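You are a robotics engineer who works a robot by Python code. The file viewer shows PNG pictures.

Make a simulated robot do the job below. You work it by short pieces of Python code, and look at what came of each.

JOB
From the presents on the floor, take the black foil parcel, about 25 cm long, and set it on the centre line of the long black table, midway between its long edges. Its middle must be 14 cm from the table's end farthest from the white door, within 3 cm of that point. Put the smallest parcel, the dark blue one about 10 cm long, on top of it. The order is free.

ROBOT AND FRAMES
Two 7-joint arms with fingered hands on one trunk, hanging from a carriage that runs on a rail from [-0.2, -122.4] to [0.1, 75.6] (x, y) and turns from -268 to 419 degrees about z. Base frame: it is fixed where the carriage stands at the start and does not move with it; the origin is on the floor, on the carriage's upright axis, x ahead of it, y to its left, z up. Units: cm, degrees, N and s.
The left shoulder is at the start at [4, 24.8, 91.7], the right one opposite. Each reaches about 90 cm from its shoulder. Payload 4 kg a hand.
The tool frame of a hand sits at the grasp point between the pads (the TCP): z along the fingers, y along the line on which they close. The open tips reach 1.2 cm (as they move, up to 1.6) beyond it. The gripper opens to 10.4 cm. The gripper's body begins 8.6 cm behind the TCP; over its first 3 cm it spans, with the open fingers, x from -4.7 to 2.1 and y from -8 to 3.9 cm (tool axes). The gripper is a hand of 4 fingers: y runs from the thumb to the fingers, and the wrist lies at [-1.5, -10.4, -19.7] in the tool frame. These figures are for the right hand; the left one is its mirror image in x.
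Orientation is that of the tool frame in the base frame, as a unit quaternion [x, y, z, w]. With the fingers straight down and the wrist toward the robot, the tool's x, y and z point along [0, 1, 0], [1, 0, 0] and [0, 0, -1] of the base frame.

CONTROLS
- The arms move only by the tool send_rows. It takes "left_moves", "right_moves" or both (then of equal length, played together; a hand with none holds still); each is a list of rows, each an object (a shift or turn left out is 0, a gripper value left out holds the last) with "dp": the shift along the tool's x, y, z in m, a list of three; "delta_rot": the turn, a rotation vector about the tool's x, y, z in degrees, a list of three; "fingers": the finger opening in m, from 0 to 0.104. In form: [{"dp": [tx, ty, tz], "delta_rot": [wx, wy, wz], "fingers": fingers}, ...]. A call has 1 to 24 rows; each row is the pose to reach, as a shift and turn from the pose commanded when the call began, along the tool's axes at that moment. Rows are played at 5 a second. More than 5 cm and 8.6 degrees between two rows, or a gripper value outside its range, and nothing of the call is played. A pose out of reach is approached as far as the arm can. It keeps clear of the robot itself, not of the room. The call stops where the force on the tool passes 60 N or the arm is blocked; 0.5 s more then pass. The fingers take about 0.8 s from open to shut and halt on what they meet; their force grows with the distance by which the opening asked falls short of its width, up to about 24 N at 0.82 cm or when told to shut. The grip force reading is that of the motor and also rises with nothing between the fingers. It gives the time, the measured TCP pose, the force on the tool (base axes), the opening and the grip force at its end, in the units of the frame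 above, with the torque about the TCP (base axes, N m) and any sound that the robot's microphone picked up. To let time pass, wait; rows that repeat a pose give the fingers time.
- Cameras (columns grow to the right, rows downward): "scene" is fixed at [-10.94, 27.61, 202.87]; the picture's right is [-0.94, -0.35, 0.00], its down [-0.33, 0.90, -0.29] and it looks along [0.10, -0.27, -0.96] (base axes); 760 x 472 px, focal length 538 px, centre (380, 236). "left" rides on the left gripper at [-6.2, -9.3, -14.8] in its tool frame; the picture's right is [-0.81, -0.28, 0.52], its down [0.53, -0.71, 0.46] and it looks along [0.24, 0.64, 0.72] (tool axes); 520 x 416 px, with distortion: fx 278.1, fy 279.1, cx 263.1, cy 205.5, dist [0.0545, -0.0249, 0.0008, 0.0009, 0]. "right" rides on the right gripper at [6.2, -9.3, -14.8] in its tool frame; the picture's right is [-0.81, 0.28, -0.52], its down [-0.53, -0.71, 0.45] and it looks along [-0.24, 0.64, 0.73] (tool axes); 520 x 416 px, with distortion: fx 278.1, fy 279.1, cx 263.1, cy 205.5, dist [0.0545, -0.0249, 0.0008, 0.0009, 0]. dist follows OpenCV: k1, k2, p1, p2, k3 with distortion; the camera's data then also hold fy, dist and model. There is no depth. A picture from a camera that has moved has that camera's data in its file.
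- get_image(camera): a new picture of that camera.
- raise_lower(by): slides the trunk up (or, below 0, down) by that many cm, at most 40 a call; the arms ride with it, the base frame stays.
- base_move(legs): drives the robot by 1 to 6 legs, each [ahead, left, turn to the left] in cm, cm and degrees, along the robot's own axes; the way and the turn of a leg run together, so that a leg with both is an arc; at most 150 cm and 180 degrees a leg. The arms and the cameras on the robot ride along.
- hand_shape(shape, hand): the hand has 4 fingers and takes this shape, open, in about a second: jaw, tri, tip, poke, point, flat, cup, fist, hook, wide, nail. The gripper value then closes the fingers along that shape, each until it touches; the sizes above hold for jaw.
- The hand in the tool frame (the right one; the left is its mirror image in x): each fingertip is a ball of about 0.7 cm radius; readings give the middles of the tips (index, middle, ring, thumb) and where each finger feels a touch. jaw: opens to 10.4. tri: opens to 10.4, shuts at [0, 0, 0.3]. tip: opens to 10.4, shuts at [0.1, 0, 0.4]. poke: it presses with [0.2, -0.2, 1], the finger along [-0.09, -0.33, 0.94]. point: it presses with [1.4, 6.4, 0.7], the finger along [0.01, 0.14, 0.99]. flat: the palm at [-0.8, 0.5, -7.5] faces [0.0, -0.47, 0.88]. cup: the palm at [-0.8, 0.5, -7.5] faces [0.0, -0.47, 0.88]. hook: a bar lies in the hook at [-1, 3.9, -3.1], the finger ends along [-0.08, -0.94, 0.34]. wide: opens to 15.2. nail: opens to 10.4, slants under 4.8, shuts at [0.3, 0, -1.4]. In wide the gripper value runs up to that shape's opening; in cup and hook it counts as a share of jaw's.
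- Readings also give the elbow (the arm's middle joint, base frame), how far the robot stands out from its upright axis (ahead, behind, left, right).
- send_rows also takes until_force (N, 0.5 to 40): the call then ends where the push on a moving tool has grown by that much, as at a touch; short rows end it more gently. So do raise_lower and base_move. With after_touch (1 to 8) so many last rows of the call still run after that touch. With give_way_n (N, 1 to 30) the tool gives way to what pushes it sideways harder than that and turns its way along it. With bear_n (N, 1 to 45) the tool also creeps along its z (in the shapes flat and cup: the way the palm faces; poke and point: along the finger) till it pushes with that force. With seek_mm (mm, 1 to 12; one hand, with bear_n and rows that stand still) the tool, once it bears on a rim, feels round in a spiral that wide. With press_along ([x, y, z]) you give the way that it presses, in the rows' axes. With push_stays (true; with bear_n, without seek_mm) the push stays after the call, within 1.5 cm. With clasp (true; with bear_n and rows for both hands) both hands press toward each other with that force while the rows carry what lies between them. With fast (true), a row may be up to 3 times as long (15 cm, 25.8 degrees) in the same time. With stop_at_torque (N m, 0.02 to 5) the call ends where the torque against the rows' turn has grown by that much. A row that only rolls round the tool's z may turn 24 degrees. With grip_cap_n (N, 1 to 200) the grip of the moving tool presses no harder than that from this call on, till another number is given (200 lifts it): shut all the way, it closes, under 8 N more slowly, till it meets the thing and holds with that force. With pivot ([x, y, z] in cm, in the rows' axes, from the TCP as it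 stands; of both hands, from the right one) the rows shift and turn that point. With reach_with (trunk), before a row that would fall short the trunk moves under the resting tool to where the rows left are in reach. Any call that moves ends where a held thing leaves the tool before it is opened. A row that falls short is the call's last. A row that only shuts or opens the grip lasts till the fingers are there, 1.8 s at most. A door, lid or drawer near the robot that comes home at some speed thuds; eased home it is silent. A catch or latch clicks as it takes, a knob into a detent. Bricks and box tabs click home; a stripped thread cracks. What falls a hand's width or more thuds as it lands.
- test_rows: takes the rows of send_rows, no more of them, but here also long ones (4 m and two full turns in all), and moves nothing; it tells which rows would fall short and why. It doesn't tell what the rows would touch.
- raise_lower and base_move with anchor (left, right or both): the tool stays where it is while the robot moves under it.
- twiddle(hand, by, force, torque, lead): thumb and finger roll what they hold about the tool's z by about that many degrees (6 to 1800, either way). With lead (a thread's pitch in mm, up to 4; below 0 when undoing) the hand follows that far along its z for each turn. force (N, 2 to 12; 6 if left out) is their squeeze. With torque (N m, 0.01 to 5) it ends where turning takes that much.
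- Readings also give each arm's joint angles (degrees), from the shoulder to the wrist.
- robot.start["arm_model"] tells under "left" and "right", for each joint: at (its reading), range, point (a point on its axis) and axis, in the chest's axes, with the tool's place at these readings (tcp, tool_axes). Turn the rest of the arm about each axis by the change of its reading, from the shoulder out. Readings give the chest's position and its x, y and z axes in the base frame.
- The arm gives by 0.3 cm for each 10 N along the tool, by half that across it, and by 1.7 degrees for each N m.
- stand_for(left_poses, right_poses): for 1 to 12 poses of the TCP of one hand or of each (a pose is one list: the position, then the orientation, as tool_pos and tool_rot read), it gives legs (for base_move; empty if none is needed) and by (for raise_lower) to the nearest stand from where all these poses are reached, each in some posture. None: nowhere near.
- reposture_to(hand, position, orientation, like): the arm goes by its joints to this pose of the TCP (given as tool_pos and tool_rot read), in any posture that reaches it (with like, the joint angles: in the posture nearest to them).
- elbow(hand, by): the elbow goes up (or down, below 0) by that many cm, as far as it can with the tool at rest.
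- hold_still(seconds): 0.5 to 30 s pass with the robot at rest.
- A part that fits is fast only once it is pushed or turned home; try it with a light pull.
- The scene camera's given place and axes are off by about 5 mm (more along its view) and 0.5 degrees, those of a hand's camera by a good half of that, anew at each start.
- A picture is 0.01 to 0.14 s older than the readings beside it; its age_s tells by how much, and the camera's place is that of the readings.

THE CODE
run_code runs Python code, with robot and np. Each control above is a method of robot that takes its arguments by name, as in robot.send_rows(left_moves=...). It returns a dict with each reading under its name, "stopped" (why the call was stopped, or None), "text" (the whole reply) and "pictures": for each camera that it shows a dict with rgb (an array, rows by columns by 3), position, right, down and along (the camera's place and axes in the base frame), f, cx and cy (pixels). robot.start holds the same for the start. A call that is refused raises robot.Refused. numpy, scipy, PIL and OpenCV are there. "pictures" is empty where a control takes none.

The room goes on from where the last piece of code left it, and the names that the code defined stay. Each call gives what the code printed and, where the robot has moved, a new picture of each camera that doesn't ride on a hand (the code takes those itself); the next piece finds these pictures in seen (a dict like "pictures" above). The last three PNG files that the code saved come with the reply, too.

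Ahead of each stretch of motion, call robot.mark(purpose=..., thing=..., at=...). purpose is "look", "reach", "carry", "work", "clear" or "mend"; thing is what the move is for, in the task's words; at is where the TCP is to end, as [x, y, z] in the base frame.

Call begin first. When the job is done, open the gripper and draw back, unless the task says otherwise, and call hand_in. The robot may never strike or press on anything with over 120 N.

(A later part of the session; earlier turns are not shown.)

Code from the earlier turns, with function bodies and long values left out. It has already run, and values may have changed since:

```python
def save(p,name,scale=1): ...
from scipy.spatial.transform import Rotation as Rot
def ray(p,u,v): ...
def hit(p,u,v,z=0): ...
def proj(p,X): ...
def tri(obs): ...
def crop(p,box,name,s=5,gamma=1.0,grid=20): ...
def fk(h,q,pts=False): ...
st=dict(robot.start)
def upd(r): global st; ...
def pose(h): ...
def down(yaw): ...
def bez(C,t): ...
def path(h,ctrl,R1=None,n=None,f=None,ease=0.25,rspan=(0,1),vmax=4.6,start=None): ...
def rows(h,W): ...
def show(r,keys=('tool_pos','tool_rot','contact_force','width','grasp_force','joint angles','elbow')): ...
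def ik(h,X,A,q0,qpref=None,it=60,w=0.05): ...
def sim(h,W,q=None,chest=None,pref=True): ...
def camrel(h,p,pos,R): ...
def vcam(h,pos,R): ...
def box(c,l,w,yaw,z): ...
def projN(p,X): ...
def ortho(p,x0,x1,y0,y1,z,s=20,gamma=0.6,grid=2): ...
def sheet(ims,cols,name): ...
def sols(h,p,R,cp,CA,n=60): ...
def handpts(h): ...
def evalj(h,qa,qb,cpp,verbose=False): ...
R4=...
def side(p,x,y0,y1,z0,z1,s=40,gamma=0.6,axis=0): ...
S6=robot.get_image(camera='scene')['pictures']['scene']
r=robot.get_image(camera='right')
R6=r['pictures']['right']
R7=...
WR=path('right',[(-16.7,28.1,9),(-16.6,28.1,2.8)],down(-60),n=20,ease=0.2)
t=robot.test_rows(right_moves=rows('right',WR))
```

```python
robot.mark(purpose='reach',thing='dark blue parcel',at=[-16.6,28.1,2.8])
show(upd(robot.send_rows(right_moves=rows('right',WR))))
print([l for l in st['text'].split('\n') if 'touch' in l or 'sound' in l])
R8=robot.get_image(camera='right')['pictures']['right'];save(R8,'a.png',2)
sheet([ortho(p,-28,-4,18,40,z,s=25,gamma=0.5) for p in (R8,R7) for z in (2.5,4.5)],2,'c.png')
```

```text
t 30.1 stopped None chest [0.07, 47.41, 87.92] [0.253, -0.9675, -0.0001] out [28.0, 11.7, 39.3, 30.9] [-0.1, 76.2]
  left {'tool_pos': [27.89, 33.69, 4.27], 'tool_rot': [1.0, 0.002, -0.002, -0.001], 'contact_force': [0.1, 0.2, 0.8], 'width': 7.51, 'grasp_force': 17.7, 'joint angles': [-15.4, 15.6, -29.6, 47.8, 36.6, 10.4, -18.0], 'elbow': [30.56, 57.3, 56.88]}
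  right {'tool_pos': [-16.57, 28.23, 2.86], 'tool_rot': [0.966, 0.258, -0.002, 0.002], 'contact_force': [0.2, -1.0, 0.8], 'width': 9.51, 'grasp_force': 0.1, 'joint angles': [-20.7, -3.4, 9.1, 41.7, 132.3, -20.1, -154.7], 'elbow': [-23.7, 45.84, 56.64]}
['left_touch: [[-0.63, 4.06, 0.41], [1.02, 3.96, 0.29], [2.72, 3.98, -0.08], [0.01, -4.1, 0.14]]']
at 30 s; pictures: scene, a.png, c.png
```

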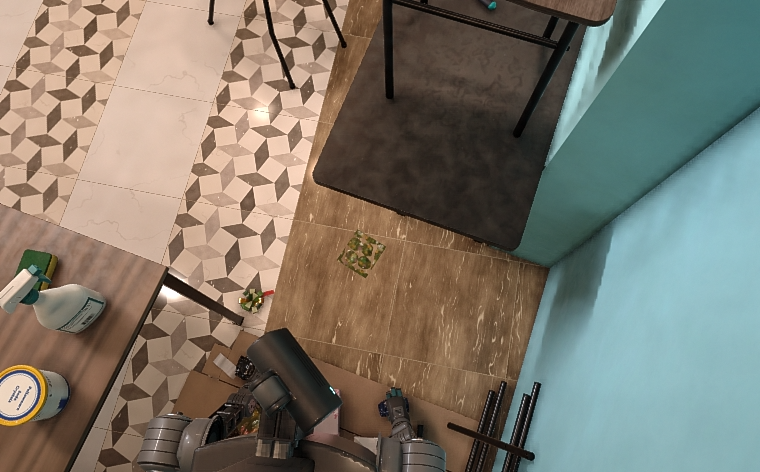

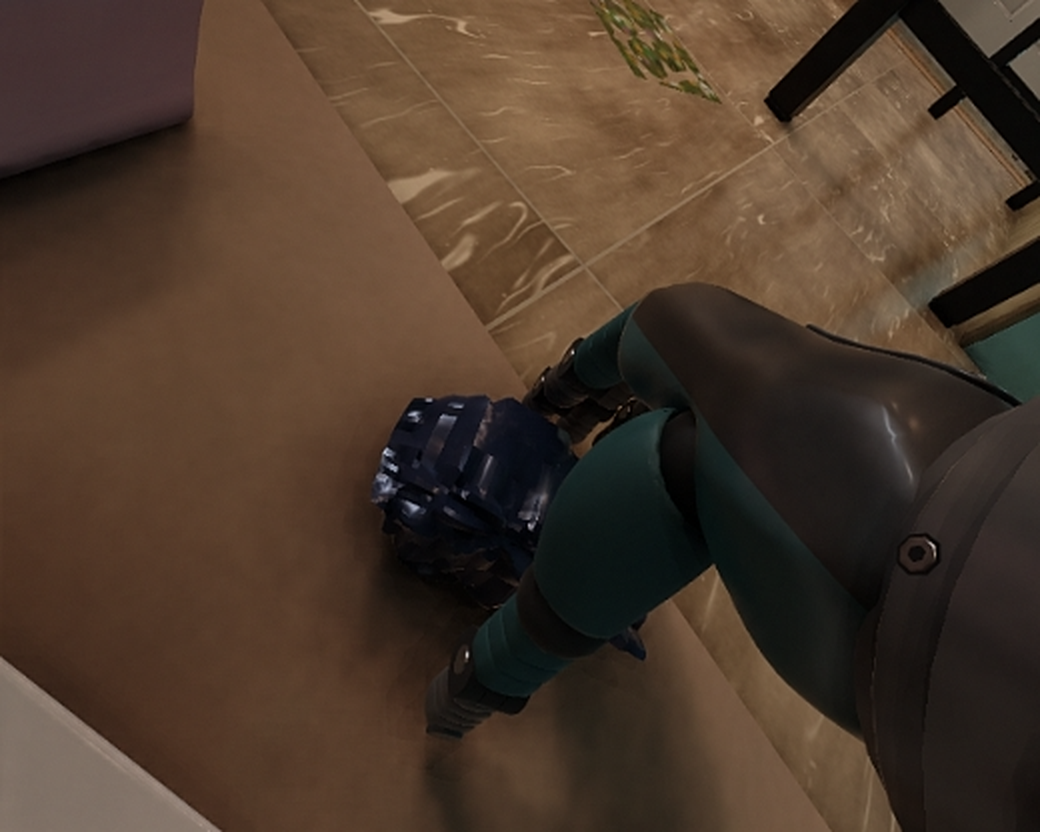

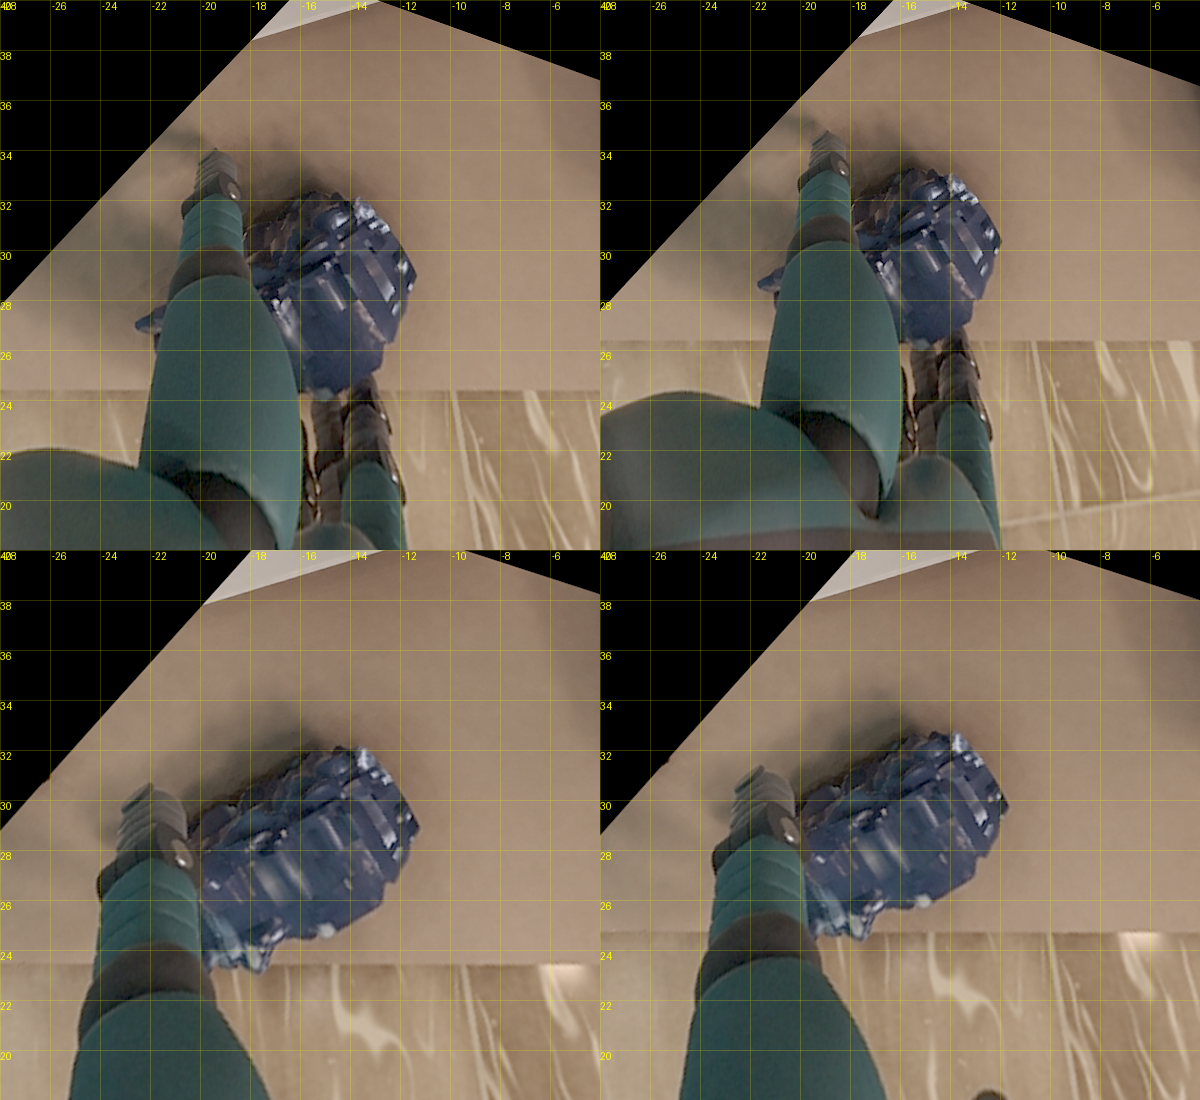

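```python
r=upd(robot.send_rows(right_moves=[dict(fingers=f) for f in (0.08,0.068,0.058,0.05,0.0)],grip_cap_n=12));show(r)
print([l for l in st['text'].split('\n') if 'touch' in l or 'sound' in l or 'fingertips' in l])
R9=robot.get_image(camera='right')['pictures']['right'];save(R9,'a.png',2)
sheet([ortho(p,-28,-4,18,40,z,s=25,gamma=0.5) for p in (R9,R8) for z in (2.5,4.5)],2,'c.png')
GR={h:pose(h) for h in('left','right')}
```

```text
t 33.4 stopped None chest [0.08, 47.41, 87.92] [0.253, -0.9675, 0.0] out [28.0, 11.6, 39.3, 30.9] [-0.1, 76.2]
  left {'tool_pos': [27.89, 33.68, 4.27], 'tool_rot': [1.0, 0.003, -0.003, -0.001], 'contact_force': [0.1, 0.2, -0.5], 'width': 7.51, 'grasp_force': 17.6, 'joint angles': [-15.4, 15.6, -29.7, 47.8, 36.6, 10.5, -18.0], 'elbow': [30.56, 57.3, 56.88]}
  right {'tool_pos': [-16.55, 28.19, 2.85], 'tool_rot': [0.966, 0.258, -0.002, 0.002], 'contact_force': [0.3, 0.5, 0.0], 'width': 4.49, 'grasp_force': 11.6, 'joint angles': [-20.7, -3.4, 9.1, 41.6, 132.3, -20.1, -154.6], 'elbow': [-23.7, 45.84, 56.64]}
['left_fingertips: [[-0.61, 4.56, 0.4], [1.18, 4.52, 0.36], [2.64, 4.53, 0.02], [-0.08, -4.51, 0.32]]', 'left_touch: [[-0.54, 4.12, 0.36], [1.12, 3.97, 0.34], [2.7, 3.97, -0.07], [-0.01, -4.11, 0.07]]', 'right_fingertips: [[0.67, 3.02, 0.38], [-1.23, 2.96, 0.38], [-2.88, 3.02, -0.03], [-0.01, -3.1, 0.35]]', 'right_touch: [[0.65, 2.49, 0.41], [-1.09, 2.45, 0.4], [-2.84, 2.53, -0.04], [-0.02, -2.45, 0.32]]']
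at 33 s; pictures: scene, a.png, c.png
```

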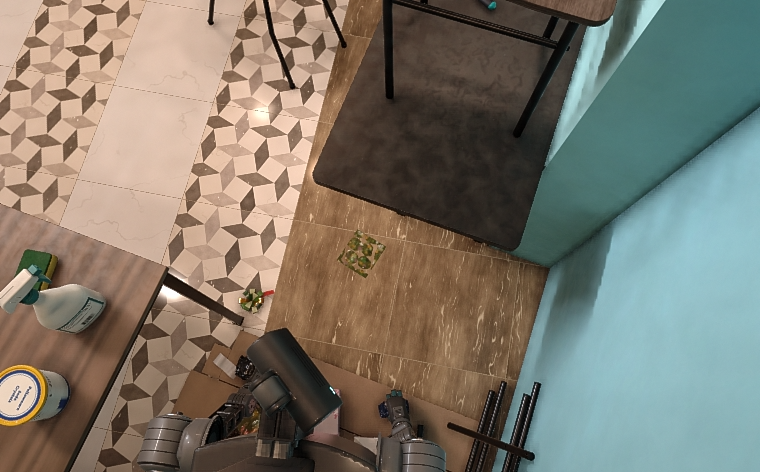

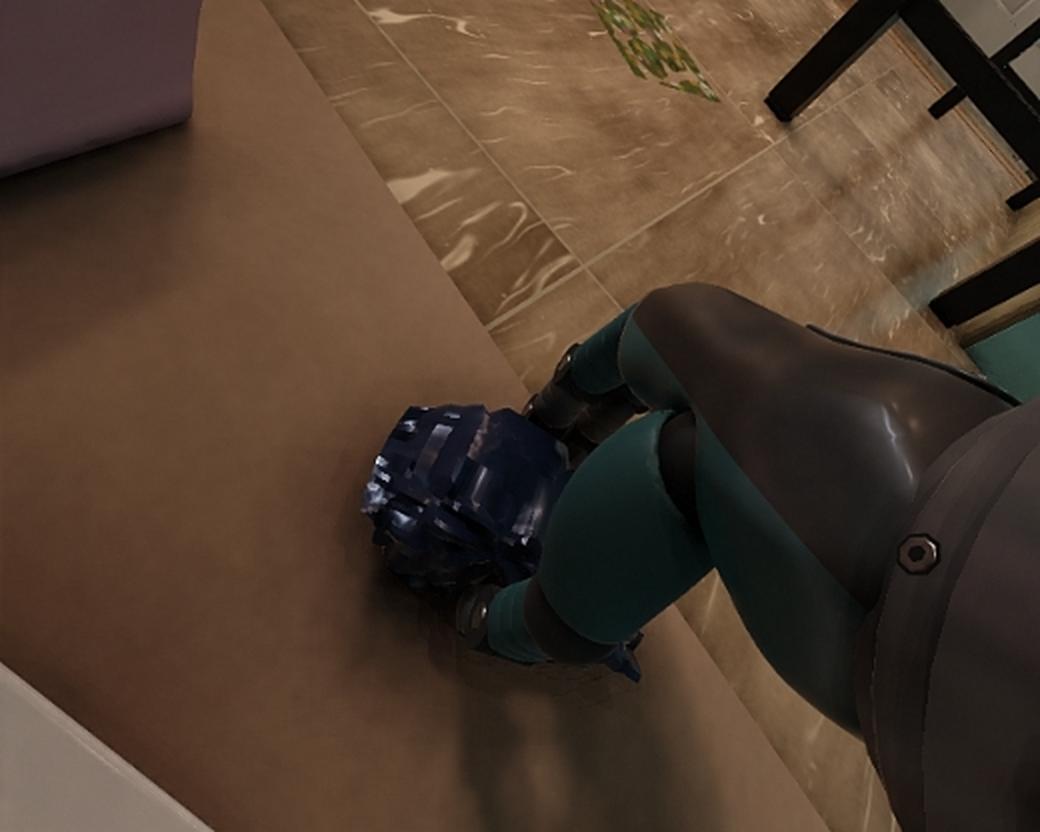

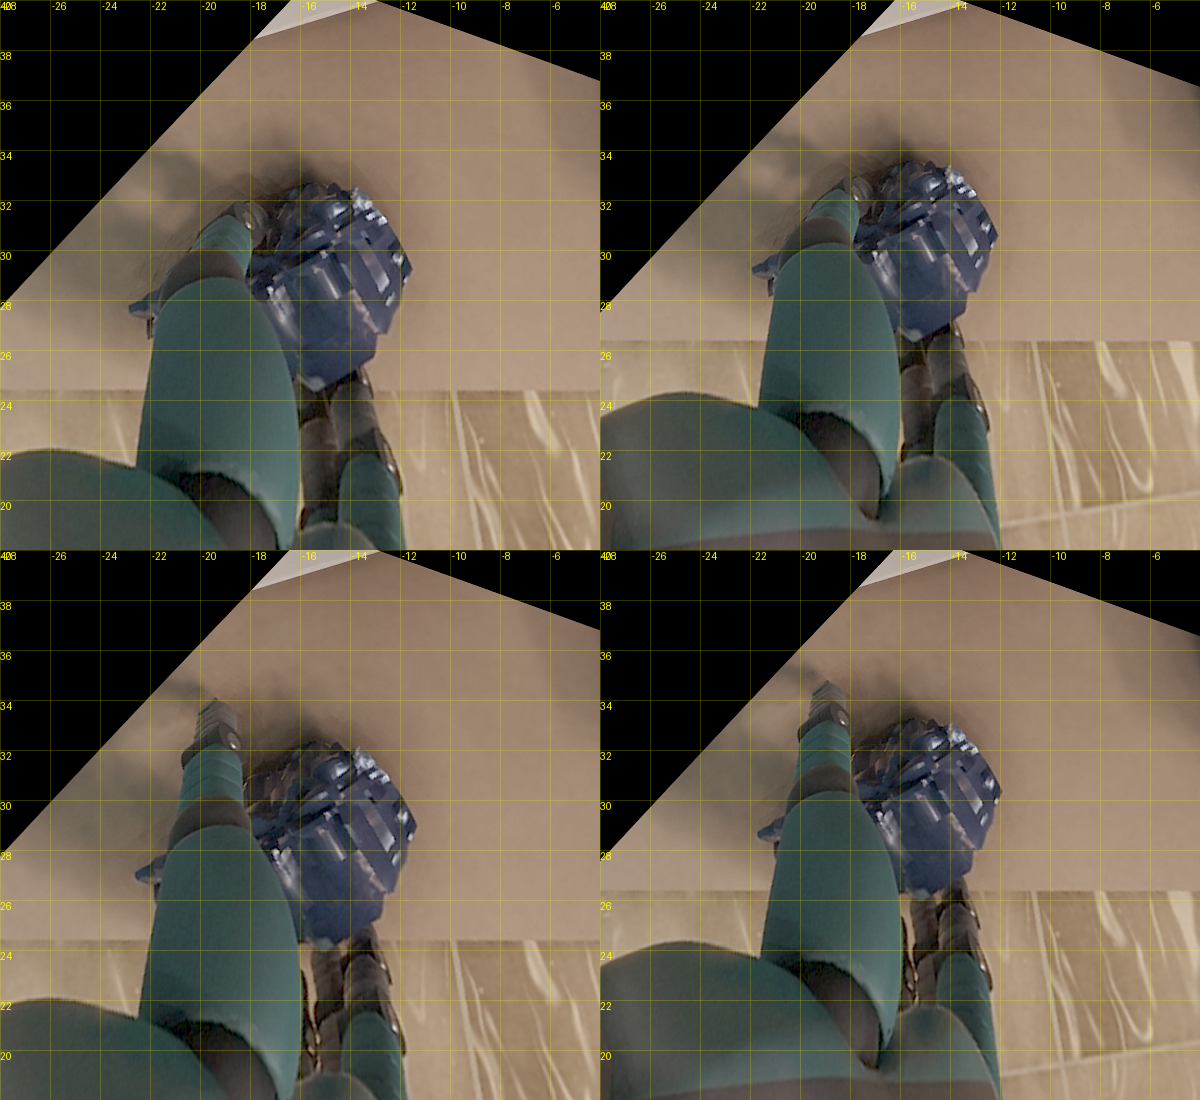

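```python
robot.mark(purpose='carry',thing='black foil parcel and dark blue parcel',at=[-3.3,-31.3,78])
r=upd(robot.raise_lower(by=40));show(r)
print([l for l in st['text'].split('\n') if 'touch' in l or 'sound' in l])
L10=robot.get_image(camera='left')['pictures']['left'];save(L10,'a.png',2)
R10=robot.get_image(camera='right')['pictures']['right'];save(R10,'b.png',2)
```

```text
t 38.7 stopped None chest [-0.05, 47.4, 127.83] [0.253, -0.9675, -0.0003] out [27.9, 11.9, 39.3, 30.8] [-40.1, 36.2]
  left {'tool_pos': [27.82, 33.67, 44.29], 'tool_rot': [1.0, 0.001, -0.004, 0.0], 'contact_force': [1.0, 0.3, -2.4], 'width': 7.42, 'grasp_force': 17.8, 'joint angles': [-15.9, 15.5, -29.0, 48.6, 36.1, 10.1, -18.2], 'elbow': [30.65, 57.83, 96.94]}
  right {'tool_pos': [-16.52, 28.15, 42.8], 'tool_rot': [0.966, 0.258, -0.002, 0.002], 'contact_force': [0.1, -0.3, -0.7], 'width': 4.48, 'grasp_force': 12.1, 'joint angles': [-21.1, -3.2, 8.2, 42.4, 133.0, -19.5, -154.5], 'elbow': [-23.8, 46.37, 96.51]}
['left_touch: [[-0.61, 4.1, 0.4], [1.07, 4.09, 0.42], [2.81, 3.99, 0.04], [0.0, -4.1, 0.08]]', 'right_touch: [[0.57, 2.51, 0.42], [-1.12, 2.48, 0.37], [-2.78, 2.52, 0.01], [0.02, -2.43, 0.33]]']
at 39 s; pictures: scene, a.png, b.png
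```

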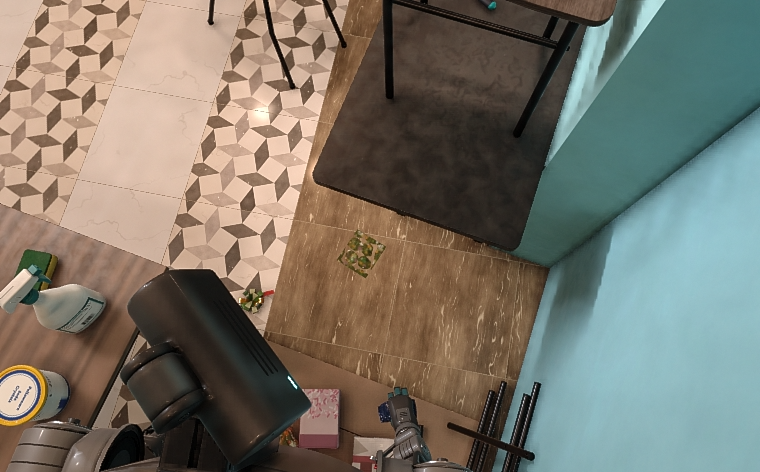

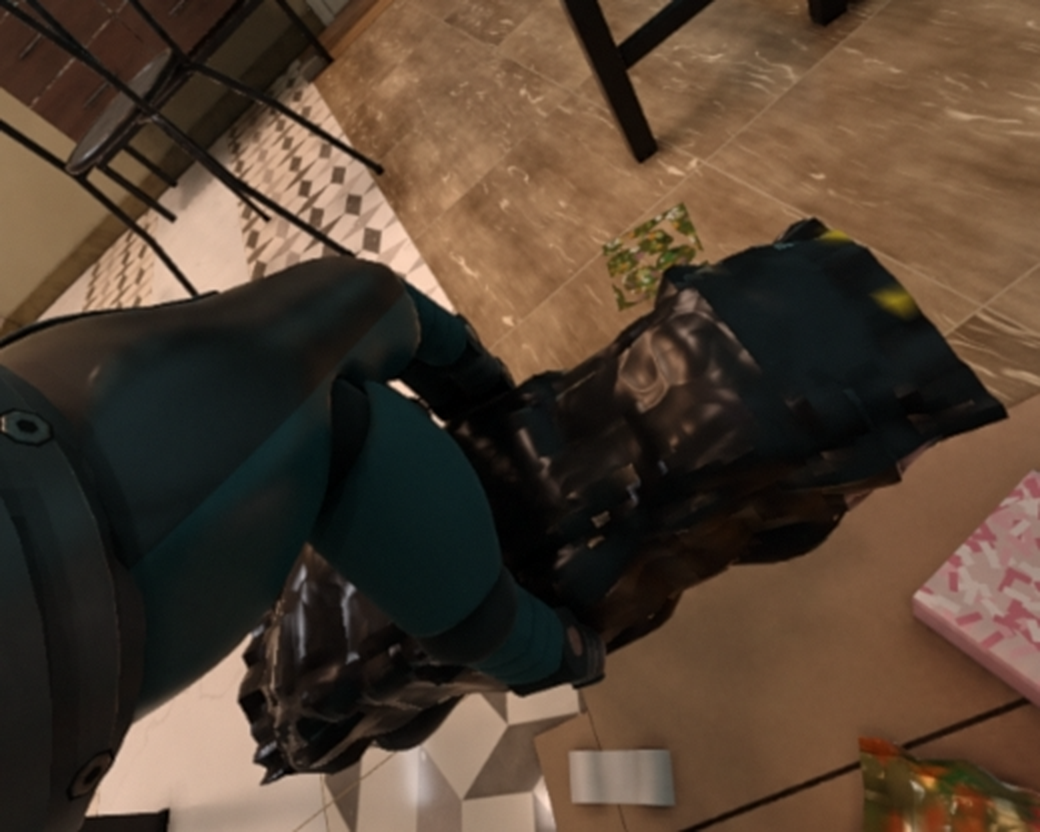

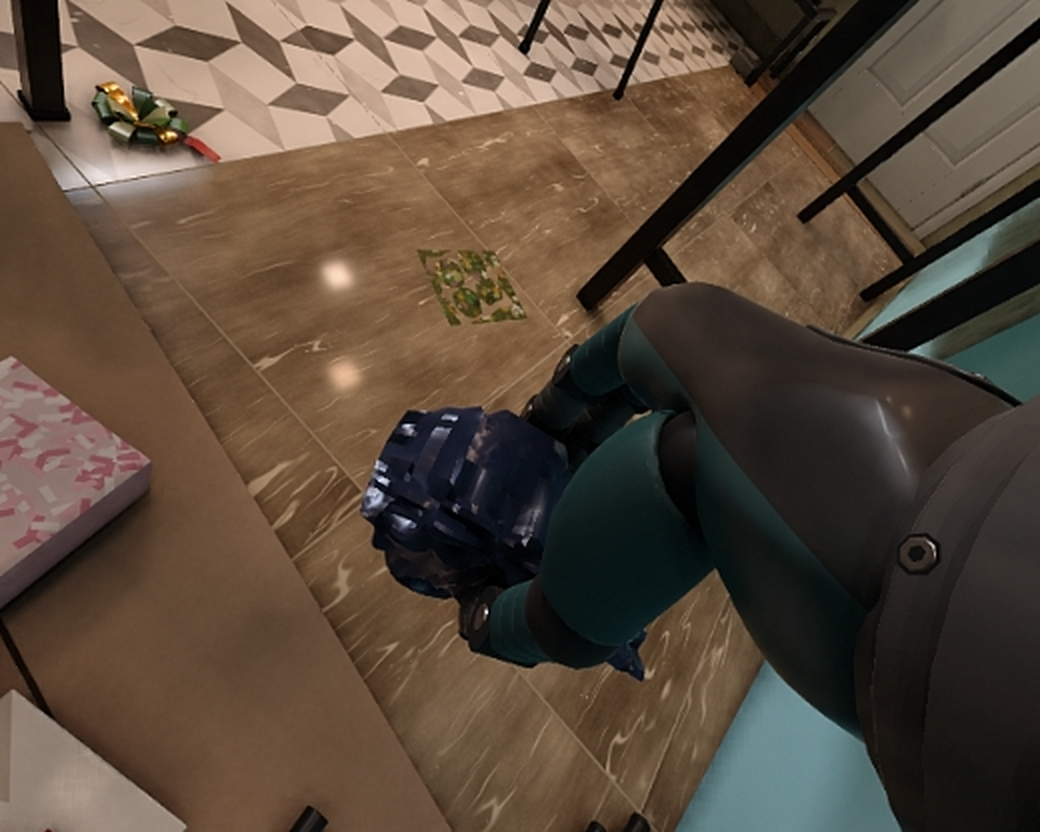

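```python
cp=np.array(st['chest position']);CA=np.array(st['chest axes']).T
def c2b(a,l,z): p=cp+CA@np.array([a,l,0]);p[2]=z;return p
H0=np.degrees(np.arctan2(CA[1,0],CA[0,0]));print(H0)
WL=path('left',[(27,31,65),c2b(36,4,85),c2b(39,-3.3,90)],down(H0),n=22,ease=0.25)
sim('left',WL[1::2],pref=False)
for name,ctrl,yaw,rs in [('A',[(-18,26,60),c2b(30,-26,85),c2b(30,-27,96)],H0+10,(0.5,1)),('B',[(-24,27,55),c2b(28,-30,80),c2b(30,-27,96)],-60,(0,1))]:
    WR=path('right',ctrl,down(yaw),n=22,ease=0.25,rspan=rs)
    print(name);sim('right',WR,pref=False)
    print(robot.test_rows(left_moves=rows('left',WL),right_moves=rows('right',WR))['text'])
```

```text
-75.3453807884898
[27.75 33.49 45.55] [-19.  15. -25.  54.  36.   7. -21.] 0.0 elbow [30.19 59.2  97.05]
[27.38 32.75 49.26] [-28.  11. -13.  69.  34.  -3. -29.] 0.0 elbow [27.46 63.03 98.14]
[26.25 31.01 55.18] [-36.   1.  -1.  86.  26. -15. -33.] 0.0 elbow [21.5  65.91 99.7 ]
[24.4  28.47 61.41] [-40.  -9.   3. 101.  17. -26. -33.] 0.0 elbow [ 15.37  66.21 101.35]
[22.09 25.48 67.29] [-42. -20.   3. 112.   7. -34. -32.] 0.0 elbow [  9.92  64.79 103.11]
[19.4  22.17 72.82] [-43. -23.  -4. 119.  -7. -40. -22.] 0.49 elbow [  7.93  64.07 104.  ]
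[16.38 18.63 78.03] [-41. -23. -14. 123. -21. -48.  -9.] 0.37 elbow [  7.71  63.03 103.55]
[13.04 14.93 82.92] [-35. -23. -23. 124. -33. -58.   2.] 0.24 elbow [  7.92  60.53 102.21]
[ 9.71 11.54 87.01] [-27. -23. -30. 122. -40. -68.  10.] 0.29 elbow [  8.55  56.89 100.59]
[ 7.45  9.49 89.3 ] [-21. -23. -34. 119. -43. -74.  16.] 0.28 elbow [ 9.14 53.99 99.66]
[ 6.62  8.83 90.  ] [-19. -23. -36. 117. -43. -76.  18.] 0.13 elbow [ 9.37 52.87 99.38]
A
[-16.55  28.11  43.1 ] [ -22.   -3.    8.   44.  133.  -19. -154.] 0.0 elbow [-24.1   46.58  96.62]
[-16.62  27.98  44.02] [ -25.   -2.    5.   49.  132.  -17. -150.] 0.0 elbow [-24.88  47.83  97.06]
[-16.74  27.72  45.53] [ -28.    0.    0.   56.  132.  -13. -145.] 0.0 elbow [-26.38  49.42  97.78]
[-16.88  27.29  47.64] [ -32.    4.   -5.   64.  132.   -7. -138.] 0.0 elbow [-28.86  50.8   98.76]
[-17.04  26.63  50.33] [ -35.   11.  -12.   74.  134.   -0. -132.] 0.0 elbow [-32.41  51.41 100.  ]
[-17.19  25.73  53.52] [ -38.   19.  -19.   83.  138.    7. -128.] 0.0 elbow [-36.51  50.92 101.48]
[-17.33  24.71  56.75] [ -39.   26.  -23.   92.  143.   14. -126.] 0.0 elbow [-39.97  49.84 102.97]
[-17.44  23.61  59.95] [ -40.   32.  -25.   99.  148.   19. -126.] 0.0 elbow [-42.74  48.6  104.46]
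[-17.54  22.45  63.14] [ -41.   38.  -26.  106.  152.   24. -127.] 0.0 elbow [-45.02  47.29 105.93]
[-17.62  21.25  66.31] [ -42.   42.  -25.  113.  157.   28. -127.] 0.0 elbow [-46.95  45.91 107.41]
[-17.69  20.02  69.47] [ -42.   47.  -24.  119.  161.   32. -127.] 0.0 elbow [-48.62  44.44 108.92]
[-17.76  18.78  72.62] [ -43.   52.  -23.  125.  164.   36. -127.] 0.13 elbow [-50.03  42.94 110.44]
[-17.83  17.54  75.78] [ -42.   58.  -23.  130.  164.   40. -122.] 1.43 elbow [-51.68  40.08 112.49]
[-17.9   16.32  78.94] [ -39.   67.  -24.  135.  164.   44. -116.] 2.74 elbow [-53.09  36.39 115.18]
[-17.97  15.13  82.11] [ -36.   75.  -25.  140.  164.   47. -109.] 4.43 elbow [-53.94  32.57 118.5 ]
[-18.06  14.    85.31] [ -32.   84.  -26.  144.  164.   49. -103.] 6.68 elbow [-54.19  29.31 122.31]
[-18.16  12.99  88.46] [-34.  95. -20. 144. 164.  50. -95.] 10.35 elbow [-53.61  25.9  127.47]
[-18.27  12.27  91.14] [-38. 116. -14. 144. 164.  49. -73.] 11.2 elbow [-48.87  19.38 136.59]
[-18.38  11.83  93.25] [-36. 134. -14. 144. 164.  47. -52.] 11.45 elbow [-42.15  16.24 143.85]
[-18.48  11.62  94.77] [-34. 146. -15. 144. 164.  46. -38.] 12.44 elbow [-37.15  15.95 148.08]
[-18.56  11.55  95.69] [-31. 147. -17. 144. 164.  44. -34.] 13.07 elbow [-36.76  16.84 149.23]
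[-18.58  11.54  96.  ] [-30. 147. -17. 144. 164.  44. -34.] 13.45 elbow [-36.9   17.3  149.57]
right hand would fall short: row 15, 16, 17, 18, 19, 20, 21, 22 (row 15: joint 5 at its end (1 is at the shoulder); short by 1.7 cm and 0.0 degrees; the last pose is in reach with the trunk moved by 10.0 cm; with reach_with the robot looks for a place from which the rows are in reach)
left fingertips at the last pose, as now bent (base frame): [[7.0, 4.2, 89.6], [8.7, 4.7, 89.6], [10.4, 5.0, 90.0], [5.3, 13.1, 89.7]]
right fingertips at the last pose, as now bent (base frame): [[-16.6, 9.0, 95.6], [-18.2, 8.3, 95.6], [-19.7, 7.6, 96.0], [-19.7, 14.2, 95.7]]
B
[-16.68  28.12  43.07] [ -22.   -3.    8.   44.  133.  -19. -154.] 0.0 elbow [-24.15  46.53  96.6 ]
[-17.14  28.02  43.88] [ -24.   -2.    5.   48.  132.  -17. -150.] 0.0 elbow [-25.07  47.66  97.01]
[-17.83  27.78  45.27] [ -28.    1.    1.   55.  132.  -14. -145.] 0.0 elbow [-26.78  49.13  97.71]
[-18.65  27.33  47.25] [ -32.    5.   -4.   63.  132.   -9. -138.] 0.0 elbow [-29.43  50.47  98.73]
[-19.5   26.61  49.84] [ -35.   12.  -10.   72.  133.   -3. -131.] 0.0 elbow [-33.13  51.13 100.11]
[-20.27  25.6   52.96] [ -38.   21.  -17.   81.  137.    3. -126.] 0.0 elbow [-37.47  50.67 101.86]
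[-20.84  24.46  56.17] [ -40.   29.  -21.   90.  141.   10. -123.] 0.0 elbow [-41.29  49.43 103.71]
[-21.23  23.24  59.37] [ -41.   36.  -23.   97.  146.   15. -122.] 0.0 elbow [-44.36  47.92 105.59]
[-21.48  21.99  62.58] [ -42.   42.  -24.  104.  151.   19. -121.] 0.0 elbow [-46.85  46.31 107.47]
[-21.61  20.73  65.78] [ -44.   48.  -23.  111.  155.   23. -121.] 0.0 elbow [-48.89  44.65 109.38]
[-21.63  19.46  68.99] [ -45.   53.  -22.  117.  159.   27. -120.] 0.0 elbow [-50.59  42.91 111.33]
[-21.56  18.21  72.2 ] [ -46.   58.  -19.  123.  163.   30. -120.] 0.0 elbow [-52.02  41.08 113.36]
[-21.4   16.99  75.42] [ -47.   65.  -18.  128.  164.   34. -115.] 0.66 elbow [-53.38  38.17 115.9 ]
[-21.15  15.82  78.66] [ -47.   74.  -17.  133.  164.   37. -108.] 1.42 elbow [-54.33  34.32 119.13]
[-20.83  14.71  81.91] [-49.  85. -14. 138. 164.  40. -99.] 2.0 elbow [-54.47  29.87 123.18]
[-20.44  13.7   85.18] [-49. 102. -13. 142. 164.  43. -81.] 0.78 elbow [-52.29  22.92 129.45]
[-19.97  12.83  88.41] [-42. 114. -17. 144. 164.  44. -71.] 2.81 elbow [-49.5   19.55 134.89]
[-19.52  12.23  91.12] [-37. 124. -18. 144. 164.  43. -61.] 6.27 elbow [-46.2   17.78 139.98]
[-19.14  11.86  93.25] [-33. 133. -19. 144. 164.  42. -52.] 9.0 elbow [-42.97  17.3  144.2 ]
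[-18.84  11.66  94.78] [-30. 139. -19. 144. 164.  40. -46.] 11.02 elbow [-40.53  17.67 147.16]
[-18.65  11.57  95.69] [-28. 143. -20. 144. 164.  39. -42.] 12.28 elbow [-39.11  18.22 148.87]
[-18.58  11.54  96.  ] [-27. 144. -20. 144. 164.  39. -41.] 12.72 elbow [-38.56  18.43 149.46]
right hand would fall short: row 17, 18, 19, 20, 21, 22 (row 17: joint 4 at its end (1 is at the shoulder); short by 2.1 cm and 0.0 degrees; the last pose is in reach with the trunk moved by 10.0 cm; with reach_with the robot looks for a place from which the rows are in reach)
left fingertips at the last pose, as now bent (base frame): [[7.0, 4.2, 89.6], [8.7, 4.7, 89.6], [10.4, 5.0, 90.0], [5.3, 13.1, 89.7]]
right fingertips at the last pose, as now bent (base frame): [[-16.4, 9.2, 95.6], [-17.9, 8.3, 95.6], [-19.3, 7.5, 96.0], [-19.9, 14.1, 95.7]]
at 39 s; pictures: scene
```

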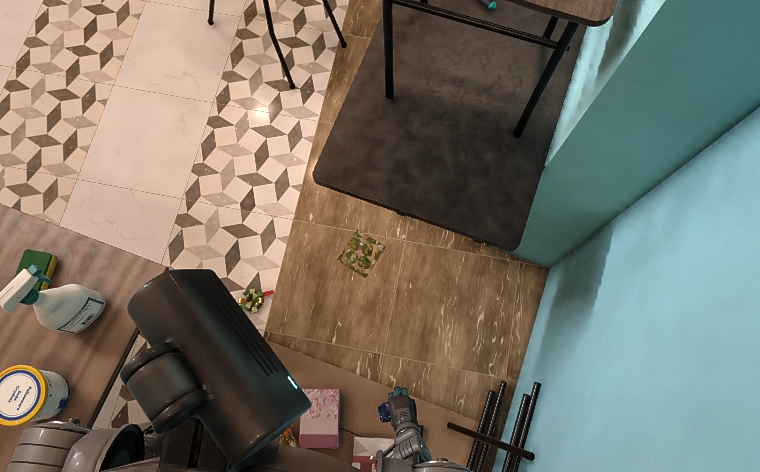

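```python
q0=np.array(st['right_joint angles'])
for tgt,yaw in [((42,-25,92),H0),((42,-25,92),H0+10)]:
  for like in ([0,0,0,125,0,-80,0],[0,15,-15,125,10,-80,10],[5,25,-25,125,20,-80,20]):
    p=c2b(*tgt)
    qb,e=ik('right',CA.T@(p-cp),CA.T@down(yaw).as_matrix(),like)
    print(p,round(yaw),np.round(qb),round(e,2),evalj('right',q0,qb,cp))
qb,e=ik('right',CA.T@(c2b(42,-25,92)-cp),CA.T@down(H0).as_matrix(),[0,15,-15,125,10,-80,10])
evalj('right',q0,qb,cp,True)
cp3=np.array([0,16,cp[2]]);CA3=Rot.from_euler('z',-90,degrees=True).as_matrix()
W=[(np.array(p,float),down(-90),None) for p in [(-25,-26,92),(-18,-28,93),(-10,-30,92),(-3,-31.3,90),(-3,-31.3,84)]]
sim('right',W,q=qb,chest=(cp3,CA3),pref=False)
```

```text
[-13.61   0.44  92.  ] -75 [-12.   1.   3. 134.   3. -85.  -1.] 0.0 {'dev': 14, 'clear': 12, 'elbow_x': -25, 'tilt': 29, 'len': 65, 'rot': 103, 'zmin': 42}
[-13.61   0.44  92.  ] -75 [-12.  19.  -3. 134.  10. -84.  16.] 0.0 {'dev': 12, 'clear': 13, 'elbow_x': -34, 'tilt': 27, 'len': 63, 'rot': 102, 'zmin': 42}
[-13.61   0.44  92.  ] -75 [-10.  36. -10. 134.  16. -80.  31.] 0.0 {'dev': 11, 'clear': 12, 'elbow_x': -42, 'tilt': 26, 'len': 62, 'rot': 100, 'zmin': 42}
[-13.61   0.44  92.  ] -65 [-11.   4.   5. 133.  13. -86.  -9.] 0.0 {'dev': 14, 'clear': 13, 'elbow_x': -26, 'tilt': 30, 'len': 65, 'rot': 97, 'zmin': 42}
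[-13.61   0.44  92.  ] -65 [-12.  23.  -1. 133.  20. -81.   8.] 0.0 {'dev': 11, 'clear': 12, 'elbow_x': -36, 'tilt': 27, 'len': 62, 'rot': 92, 'zmin': 42}
[-13.61   0.44  92.  ] -65 [-11.  39.  -7. 133.  25. -75.  22.] 0.0 {'dev': 11, 'clear': 11, 'elbow_x': -43, 'tilt': 25, 'len': 62, 'rot': 88, 'zmin': 42}
0.0 [-16.48  28.09  42.85] [-0. -0. -1.] [-22.95  36.44  62.58] [-23.96  46.15  96.49]
0.1 [-13.88  19.18  47.61] [ 0.16 -0.14 -0.98] [-23.74  29.67  64.74] [-25.01  45.36  96.32]
0.2 [-11.01  12.92  53.21] [ 0.31 -0.18 -0.93] [-24.11  23.47  67.97] [-26.06  44.55  96.21]
0.3 [-8.49  9.05 58.82] [ 0.41 -0.15 -0.9 ] [-24.07  18.03  72.14] [-27.1   43.72  96.14]
0.4 [-6.8   6.92 63.92] [ 0.45 -0.06 -0.89] [-23.65  13.53  77.07] [-28.14  42.89  96.13]
0.5 [-6.15  5.74 68.41] [ 0.42  0.03 -0.91] [-22.92  10.08  82.57] [-29.17  42.04  96.17]
0.6 [-6.53  4.86 72.5 ] [ 0.33  0.1  -0.94] [-21.95   7.78  88.45] [-30.19  41.19  96.27]
0.7 [-7.74  3.87 76.57] [ 0.21  0.14 -0.97] [-20.84   6.66  94.5 ] [-31.2   40.34  96.42]
0.8 [-9.48  2.67 81.02] [ 0.11  0.14 -0.99] [-19.68   6.72 100.52] [-32.2   39.49  96.62]
0.9 [-11.49   1.43  86.12] [ 0.03  0.09 -1.  ] [-18.6    7.92 106.32] [-33.19  38.64  96.88]
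1.0 [-13.61   0.44  92.  ] [-0.  0. -1.] [-17.7   10.16 111.73] [-34.16  37.79  97.19]
[-25. -26.  92.] [-12.  19.  -3. 134.  10. -84.  16.] 0.0 elbow [-35.43  15.33  97.19]
[-18. -28.  93.] [ -3.  14. -15. 131.   0. -89.  21.] 0.0 elbow [-31.85  10.97  96.02]
[-10. -30.  92.] [  3.   7. -26. 123.  -9. -89.  26.] 0.0 elbow [-27.18   7.64  95.62]
[ -3.  -31.3  90. ] [  7.   0. -34. 113. -16. -87.  31.] 0.0 elbow [-23.14   5.72  95.89]
[ -3.  -31.3  84. ] [  4.   2. -34. 106. -17. -78.  34.] 0.0 elbow [-24.08   7.35  95.58]
at 39 s; pictures: none, as the robot has not moved
```

```python
pR=c2b(42,-27,92)
qb,e=ik('right',CA.T@(pR-cp),CA.T@down(H0).as_matrix(),[-12,15,-2,134,10,-84,12]);print(qb,e,evalj('right',q0,qb,cp))
robot.mark(purpose='carry',thing='dark blue parcel',at=[-3,-31.3,84])
r=upd(robot.reposture_to(hand='right',position=[float(x) for x in pR],orientation=[float(x) for x in down(H0).as_quat()],like=[float(x) for x in qb]));show(r)
print([l for l in st['text'].split('\n') if 'touch' in l or 'sound' in l])
WL=path('left',[(29,23,56),c2b(44,14,80),c2b(44,2,88)],down(H0),n=22,ease=0.25)
sim('left',WL[1::2],pref=False)
t=robot.test_rows(left_moves=rows('left',WL));print(t['text'])
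if r['stopped'] is None and 'fall short' not in t['text']:
    robot.mark(purpose='carry',thing='black foil parcel',at=[-3.3,-31.3,78])
    show(upd(robot.send_rows(left_moves=rows('left',WL))))
    print([l for l in st['text'].split('\n') if 'touch' in l or 'sound' in l])
L11=robot.get_image(camera='left')['pictures']['left'];save(L11,'a.png',2)
R11=robot.get_image(camera='right')['pictures']['right'];save(R11,'b.png',2)
S11=robot.get_image(camera='scene')['pictures']['scene']
```

```text
[-12.88  16.7    1.48 134.1   11.91 -83.33  10.58] 4.969170029153838e-14 {'dev': 12, 'clear': 12, 'elbow_x': -33, 'tilt': 27, 'len': 63, 'rot': 99, 'zmin': 42}
Traceback (most recent call last):
  File "code37", line 5, in <module>
    r=upd(robot.reposture_to(hand='right',position=[float(x) for x in pR],orientation=[float(x) for x in down(H0).as_quat()],like=[float(x) for x in qb]));show(r)
          ~~~~~~~~~~~~~~~~~~^^^^^^^^^^^^^^^^^^^^^^^^^^^^^^^^^^^^^^^^^^^^^^^^^^^^^^^^^^^^^^^^^^^^^^^^^^^^^^^^^^^^^^^^^^^^^^^^^^^^^^^^^^^^^^^^^^^^^^^^^^^^^
Refused: it found no way there; nothing moved
at 39 s; pictures: scene
```

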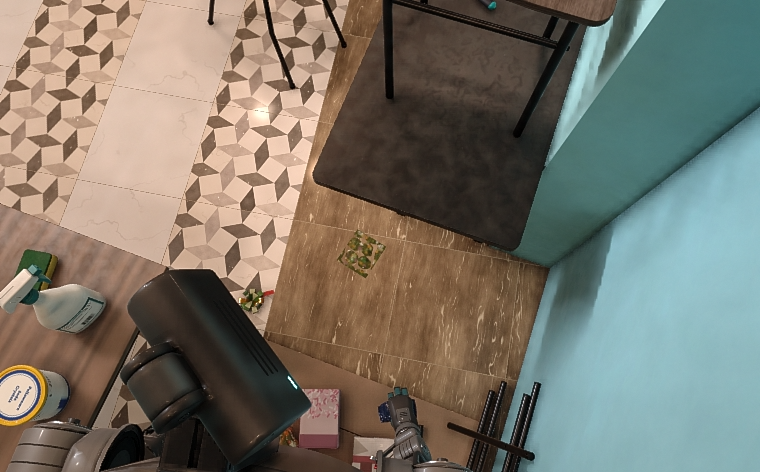

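```python
done=False
for tgt,like in [((47,-27,90),[0,15,-2,120,10,-80,12]),((45,-27,86),[-8,20,-5,120,12,-75,15]),((40,-27,72),[-15,15,-2,110,15,-55,8]),((34,-26,60),[-20,12,-2,90,20,-30,0])]:
    pR=c2b(*tgt)
    qb,e=ik('right',CA.T@(pR-cp),CA.T@down(H0).as_matrix(),like);ev=evalj('right',q0,qb,cp);print(tgt,np.round(qb),round(e,2),ev)
    if e>0.1 or ev['clear']<6 or ev['elbow_x']<-42: continue
    try:
        r=upd(robot.reposture_to(hand='right',position=[float(x) for x in pR],orientation=[float(x) for x in down(H0).as_quat()],like=[float(x) for x in qb]));show(r);done=True
        print([l for l in st['text'].split('\n') if 'touch' in l or 'sound' in l]);break
    except robot.Refused as ex: print('refused',ex)
```

```text
(47, -27, 90) [ -5.  17.  -1. 124.  11. -80.  10.] 0.0 {'dev': 11, 'clear': 8, 'elbow_x': -32, 'tilt': 27, 'len': 63, 'rot': 96, 'zmin': 42}
refused it found no way there; nothing moved
(45, -27, 86) [-11.  21.  -4. 123.  12. -72.  15.] 0.0 {'dev': 9, 'clear': 9, 'elbow_x': -35, 'tilt': 24, 'len': 57, 'rot': 86, 'zmin': 42}
refused it found no way there; nothing moved
(40, -27, 72) [-22.  13.  -3. 109.   6. -49.   9.] 0.0 {'dev': 6, 'clear': 11, 'elbow_x': -32, 'tilt': 16, 'len': 41, 'rot': 57, 'zmin': 42}
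refused it found no way there; nothing moved
(34, -26, 60) [-25.   4.   0.  91.   5. -28.  -1.] 0.0 {'dev': 4, 'clear': 17, 'elbow_x': -28, 'tilt': 10, 'len': 28, 'rot': 35, 'zmin': 42}
t 42.5 stopped None chest [-0.04, 47.4, 127.93] [0.253, -0.9675, 0.0] out [40.5, 13.6, 39.3, 32.1] [-40.1, 36.2]
  left {'tool_pos': [27.89, 33.48, 44.34], 'tool_rot': [1.0, 0.001, -0.004, 0.0], 'contact_force': [-0.3, 0.6, -2.3], 'width': 7.33, 'grasp_force': 18.6, 'joint angles': [-15.6, 15.5, -29.3, 48.1, 36.1, 10.3, -17.9], 'elbow': [30.69, 57.31, 96.44]}
  right {'tool_pos': [-16.56, 7.86, 60.01], 'tool_rot': [0.992, 0.128, 0.001, 0.0], 'contact_force': [-0.1, 1.2, -1.1], 'width': 4.4, 'grasp_force': 12.2, 'joint angles': [-25.2, 4.0, 0.6, 90.3, 5.3, -28.1, -1.5], 'elbow': [-27.98, 47.25, 97.4]}
['left_touch: [[-0.57, 4.05, 0.43], [1.09, 4.01, 0.4], [2.78, 4.02, 0.0], [0.05, -4.12, 0.32]]', 'right_touch: [[0.48, 2.52, 0.39], [-1.0, 2.59, 0.42], [-2.87, 2.49, 0.02], [-0.02, -2.51, 0.32]]']
at 43 s; pictures: scene
```

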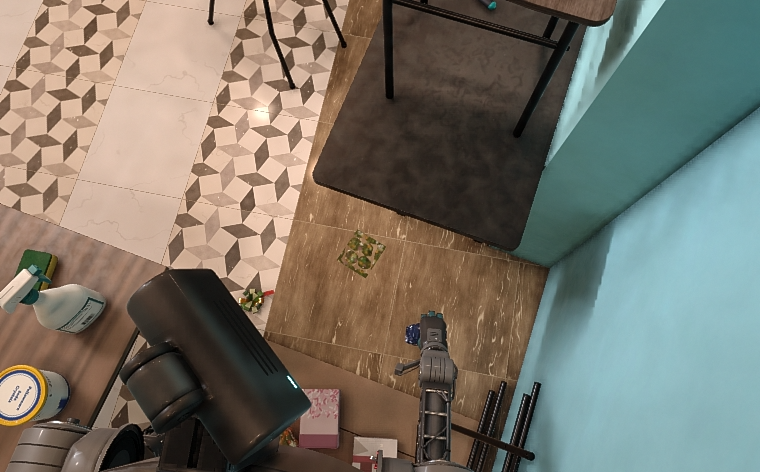

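```python
WL=path('left',[(29,23,56),c2b(44,14,80),c2b(44,2,88)],down(H0),n=22,ease=0.25)
WR=path('right',[c2b(40,-27,75),c2b(42,-27,92)],down(H0),n=22,ease=0.3)
sim('left',WL[1::4],pref=False);sim('right',WR[1::4],pref=False)
t=robot.test_rows(left_moves=rows('left',WL),right_moves=rows('right',WR));print(t['text'])
if 'fall short' not in t['text']:
    robot.mark(purpose='carry',thing='black foil parcel and dark blue parcel',at=[-3.3,-31.3,78])
    show(upd(robot.send_rows(left_moves=rows('left',WL),right_moves=rows('right',WR))))
    print([l for l in st['text'].split('\n') if 'touch' in l or 'sound' in l])
L11=robot.get_image(camera='left')['pictures']['left'];save(L11,'a.png',2)
R11=robot.get_image(camera='right')['pictures']['right'];save(R11,'b.png',2)
S11=robot.get_image(camera='scene')['pictures']['scene']
```

```text
[27.96 32.67 45.26] [-17.  15. -26.  52.  36.   7. -20.] 0.0 elbow [30.36 58.15 96.88]
[27.86 26.6  52.89] [-26.   3.  -2.  77.  26. -15. -31.] 0.0 elbow [23.37 61.45 97.52]
[26.16 18.95 63.91] [-27. -15.   6.  99.   7. -36. -28.] 0.0 elbow [14.3  59.03 98.55]
[22.6  12.08 74.99] [-24. -23.  -1. 112. -12. -51. -16.] 0.31 elbow [10.34 55.49 99.37]
[16.54  6.71 84.87] [-16. -23. -17. 116. -29. -67.   3.] 0.28 elbow [10.55 51.7  98.77]
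[13.02  5.34 88.  ] [-13. -23. -23. 115. -34. -73.  10.] 0.16 elbow [10.69 49.94 98.64]
[-16.54   7.62  60.61] [-25.   4.   1.  91.   5. -29.  -1.] 0.0 elbow [-27.96  47.39  97.35]
[-16.38   5.83  65.5 ] [-26.   4.   1. 101.   5. -38.  -1.] 0.0 elbow [-28.35  47.68  97.52]
[-16.11   3.36  73.66] [-25.   5.   2. 114.   6. -51.   0.] 0.0 elbow [-28.83  47.07  97.4 ]
[-15.85   1.45  82.03] [-21.   7.   3. 124.   7. -66.   1.] 0.0 elbow [-29.05  44.92  96.83]
[-15.62   0.25  89.42] [-15.   8.   4. 132.   8. -80.   2.] 0.0 elbow [-28.91  41.47  96.15]
[-15.55  -0.07  92.  ] [-13.   8.   4. 134.   9. -85.   3.] 0.0 elbow [-28.74  39.88  95.95]
every row is in reach
left fingertips at the last pose, as now bent (base frame): [[13.4, 0.9, 87.6], [15.0, 1.4, 87.6], [16.7, 1.8, 88.0], [11.7, 9.8, 87.7]]
right fingertips at the last pose, as now bent (base frame): [[-14.3, -2.8, 91.6], [-15.7, -3.1, 91.6], [-17.5, -3.6, 92.0], [-16.2, 2.9, 91.7]]
t 47.4 stopped None chest [-0.03, 47.43, 127.91] [0.253, -0.9675, -0.0003] out [50.9, 9.4, 36.8, 42.6] [-40.1, 36.2]
  left {'tool_pos': [12.78, 5.64, 87.95], 'tool_rot': [0.992, 0.127, 0.003, 0.0], 'contact_force': [0.9, -0.3, -1.9], 'width': 7.32, 'grasp_force': 17.9, 'joint angles': [11.6, 12.4, -47.4, 114.8, -10.8, -88.8, 47.6], 'elbow': [31.79, 42.7, 96.79]}
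  right {'tool_pos': [-15.61, 0.05, 92.01], 'tool_rot': [0.992, 0.129, 0.001, 0.0], 'contact_force': [0.1, 0.5, -1.9], 'width': 4.4, 'grasp_force': 12.0, 'joint angles': [-13.2, 19.8, 0.8, 134.2, 13.4, -82.5, 13.2], 'elbow': [-34.59, 38.32, 97.63]}
['left_touch: [[-0.52, 4.08, 0.34], [1.02, 4.08, 0.33], [2.73, 3.98, -0.01], [-0.08, -3.99, 0.24]]', 'right_touch: [[0.58, 2.52, 0.38], [-1.11, 2.48, 0.39], [-2.81, 2.51, 0.15], [-0.05, -2.55, 0.37]]']
at 47 s; pictures: scene, a.png, b.png
```

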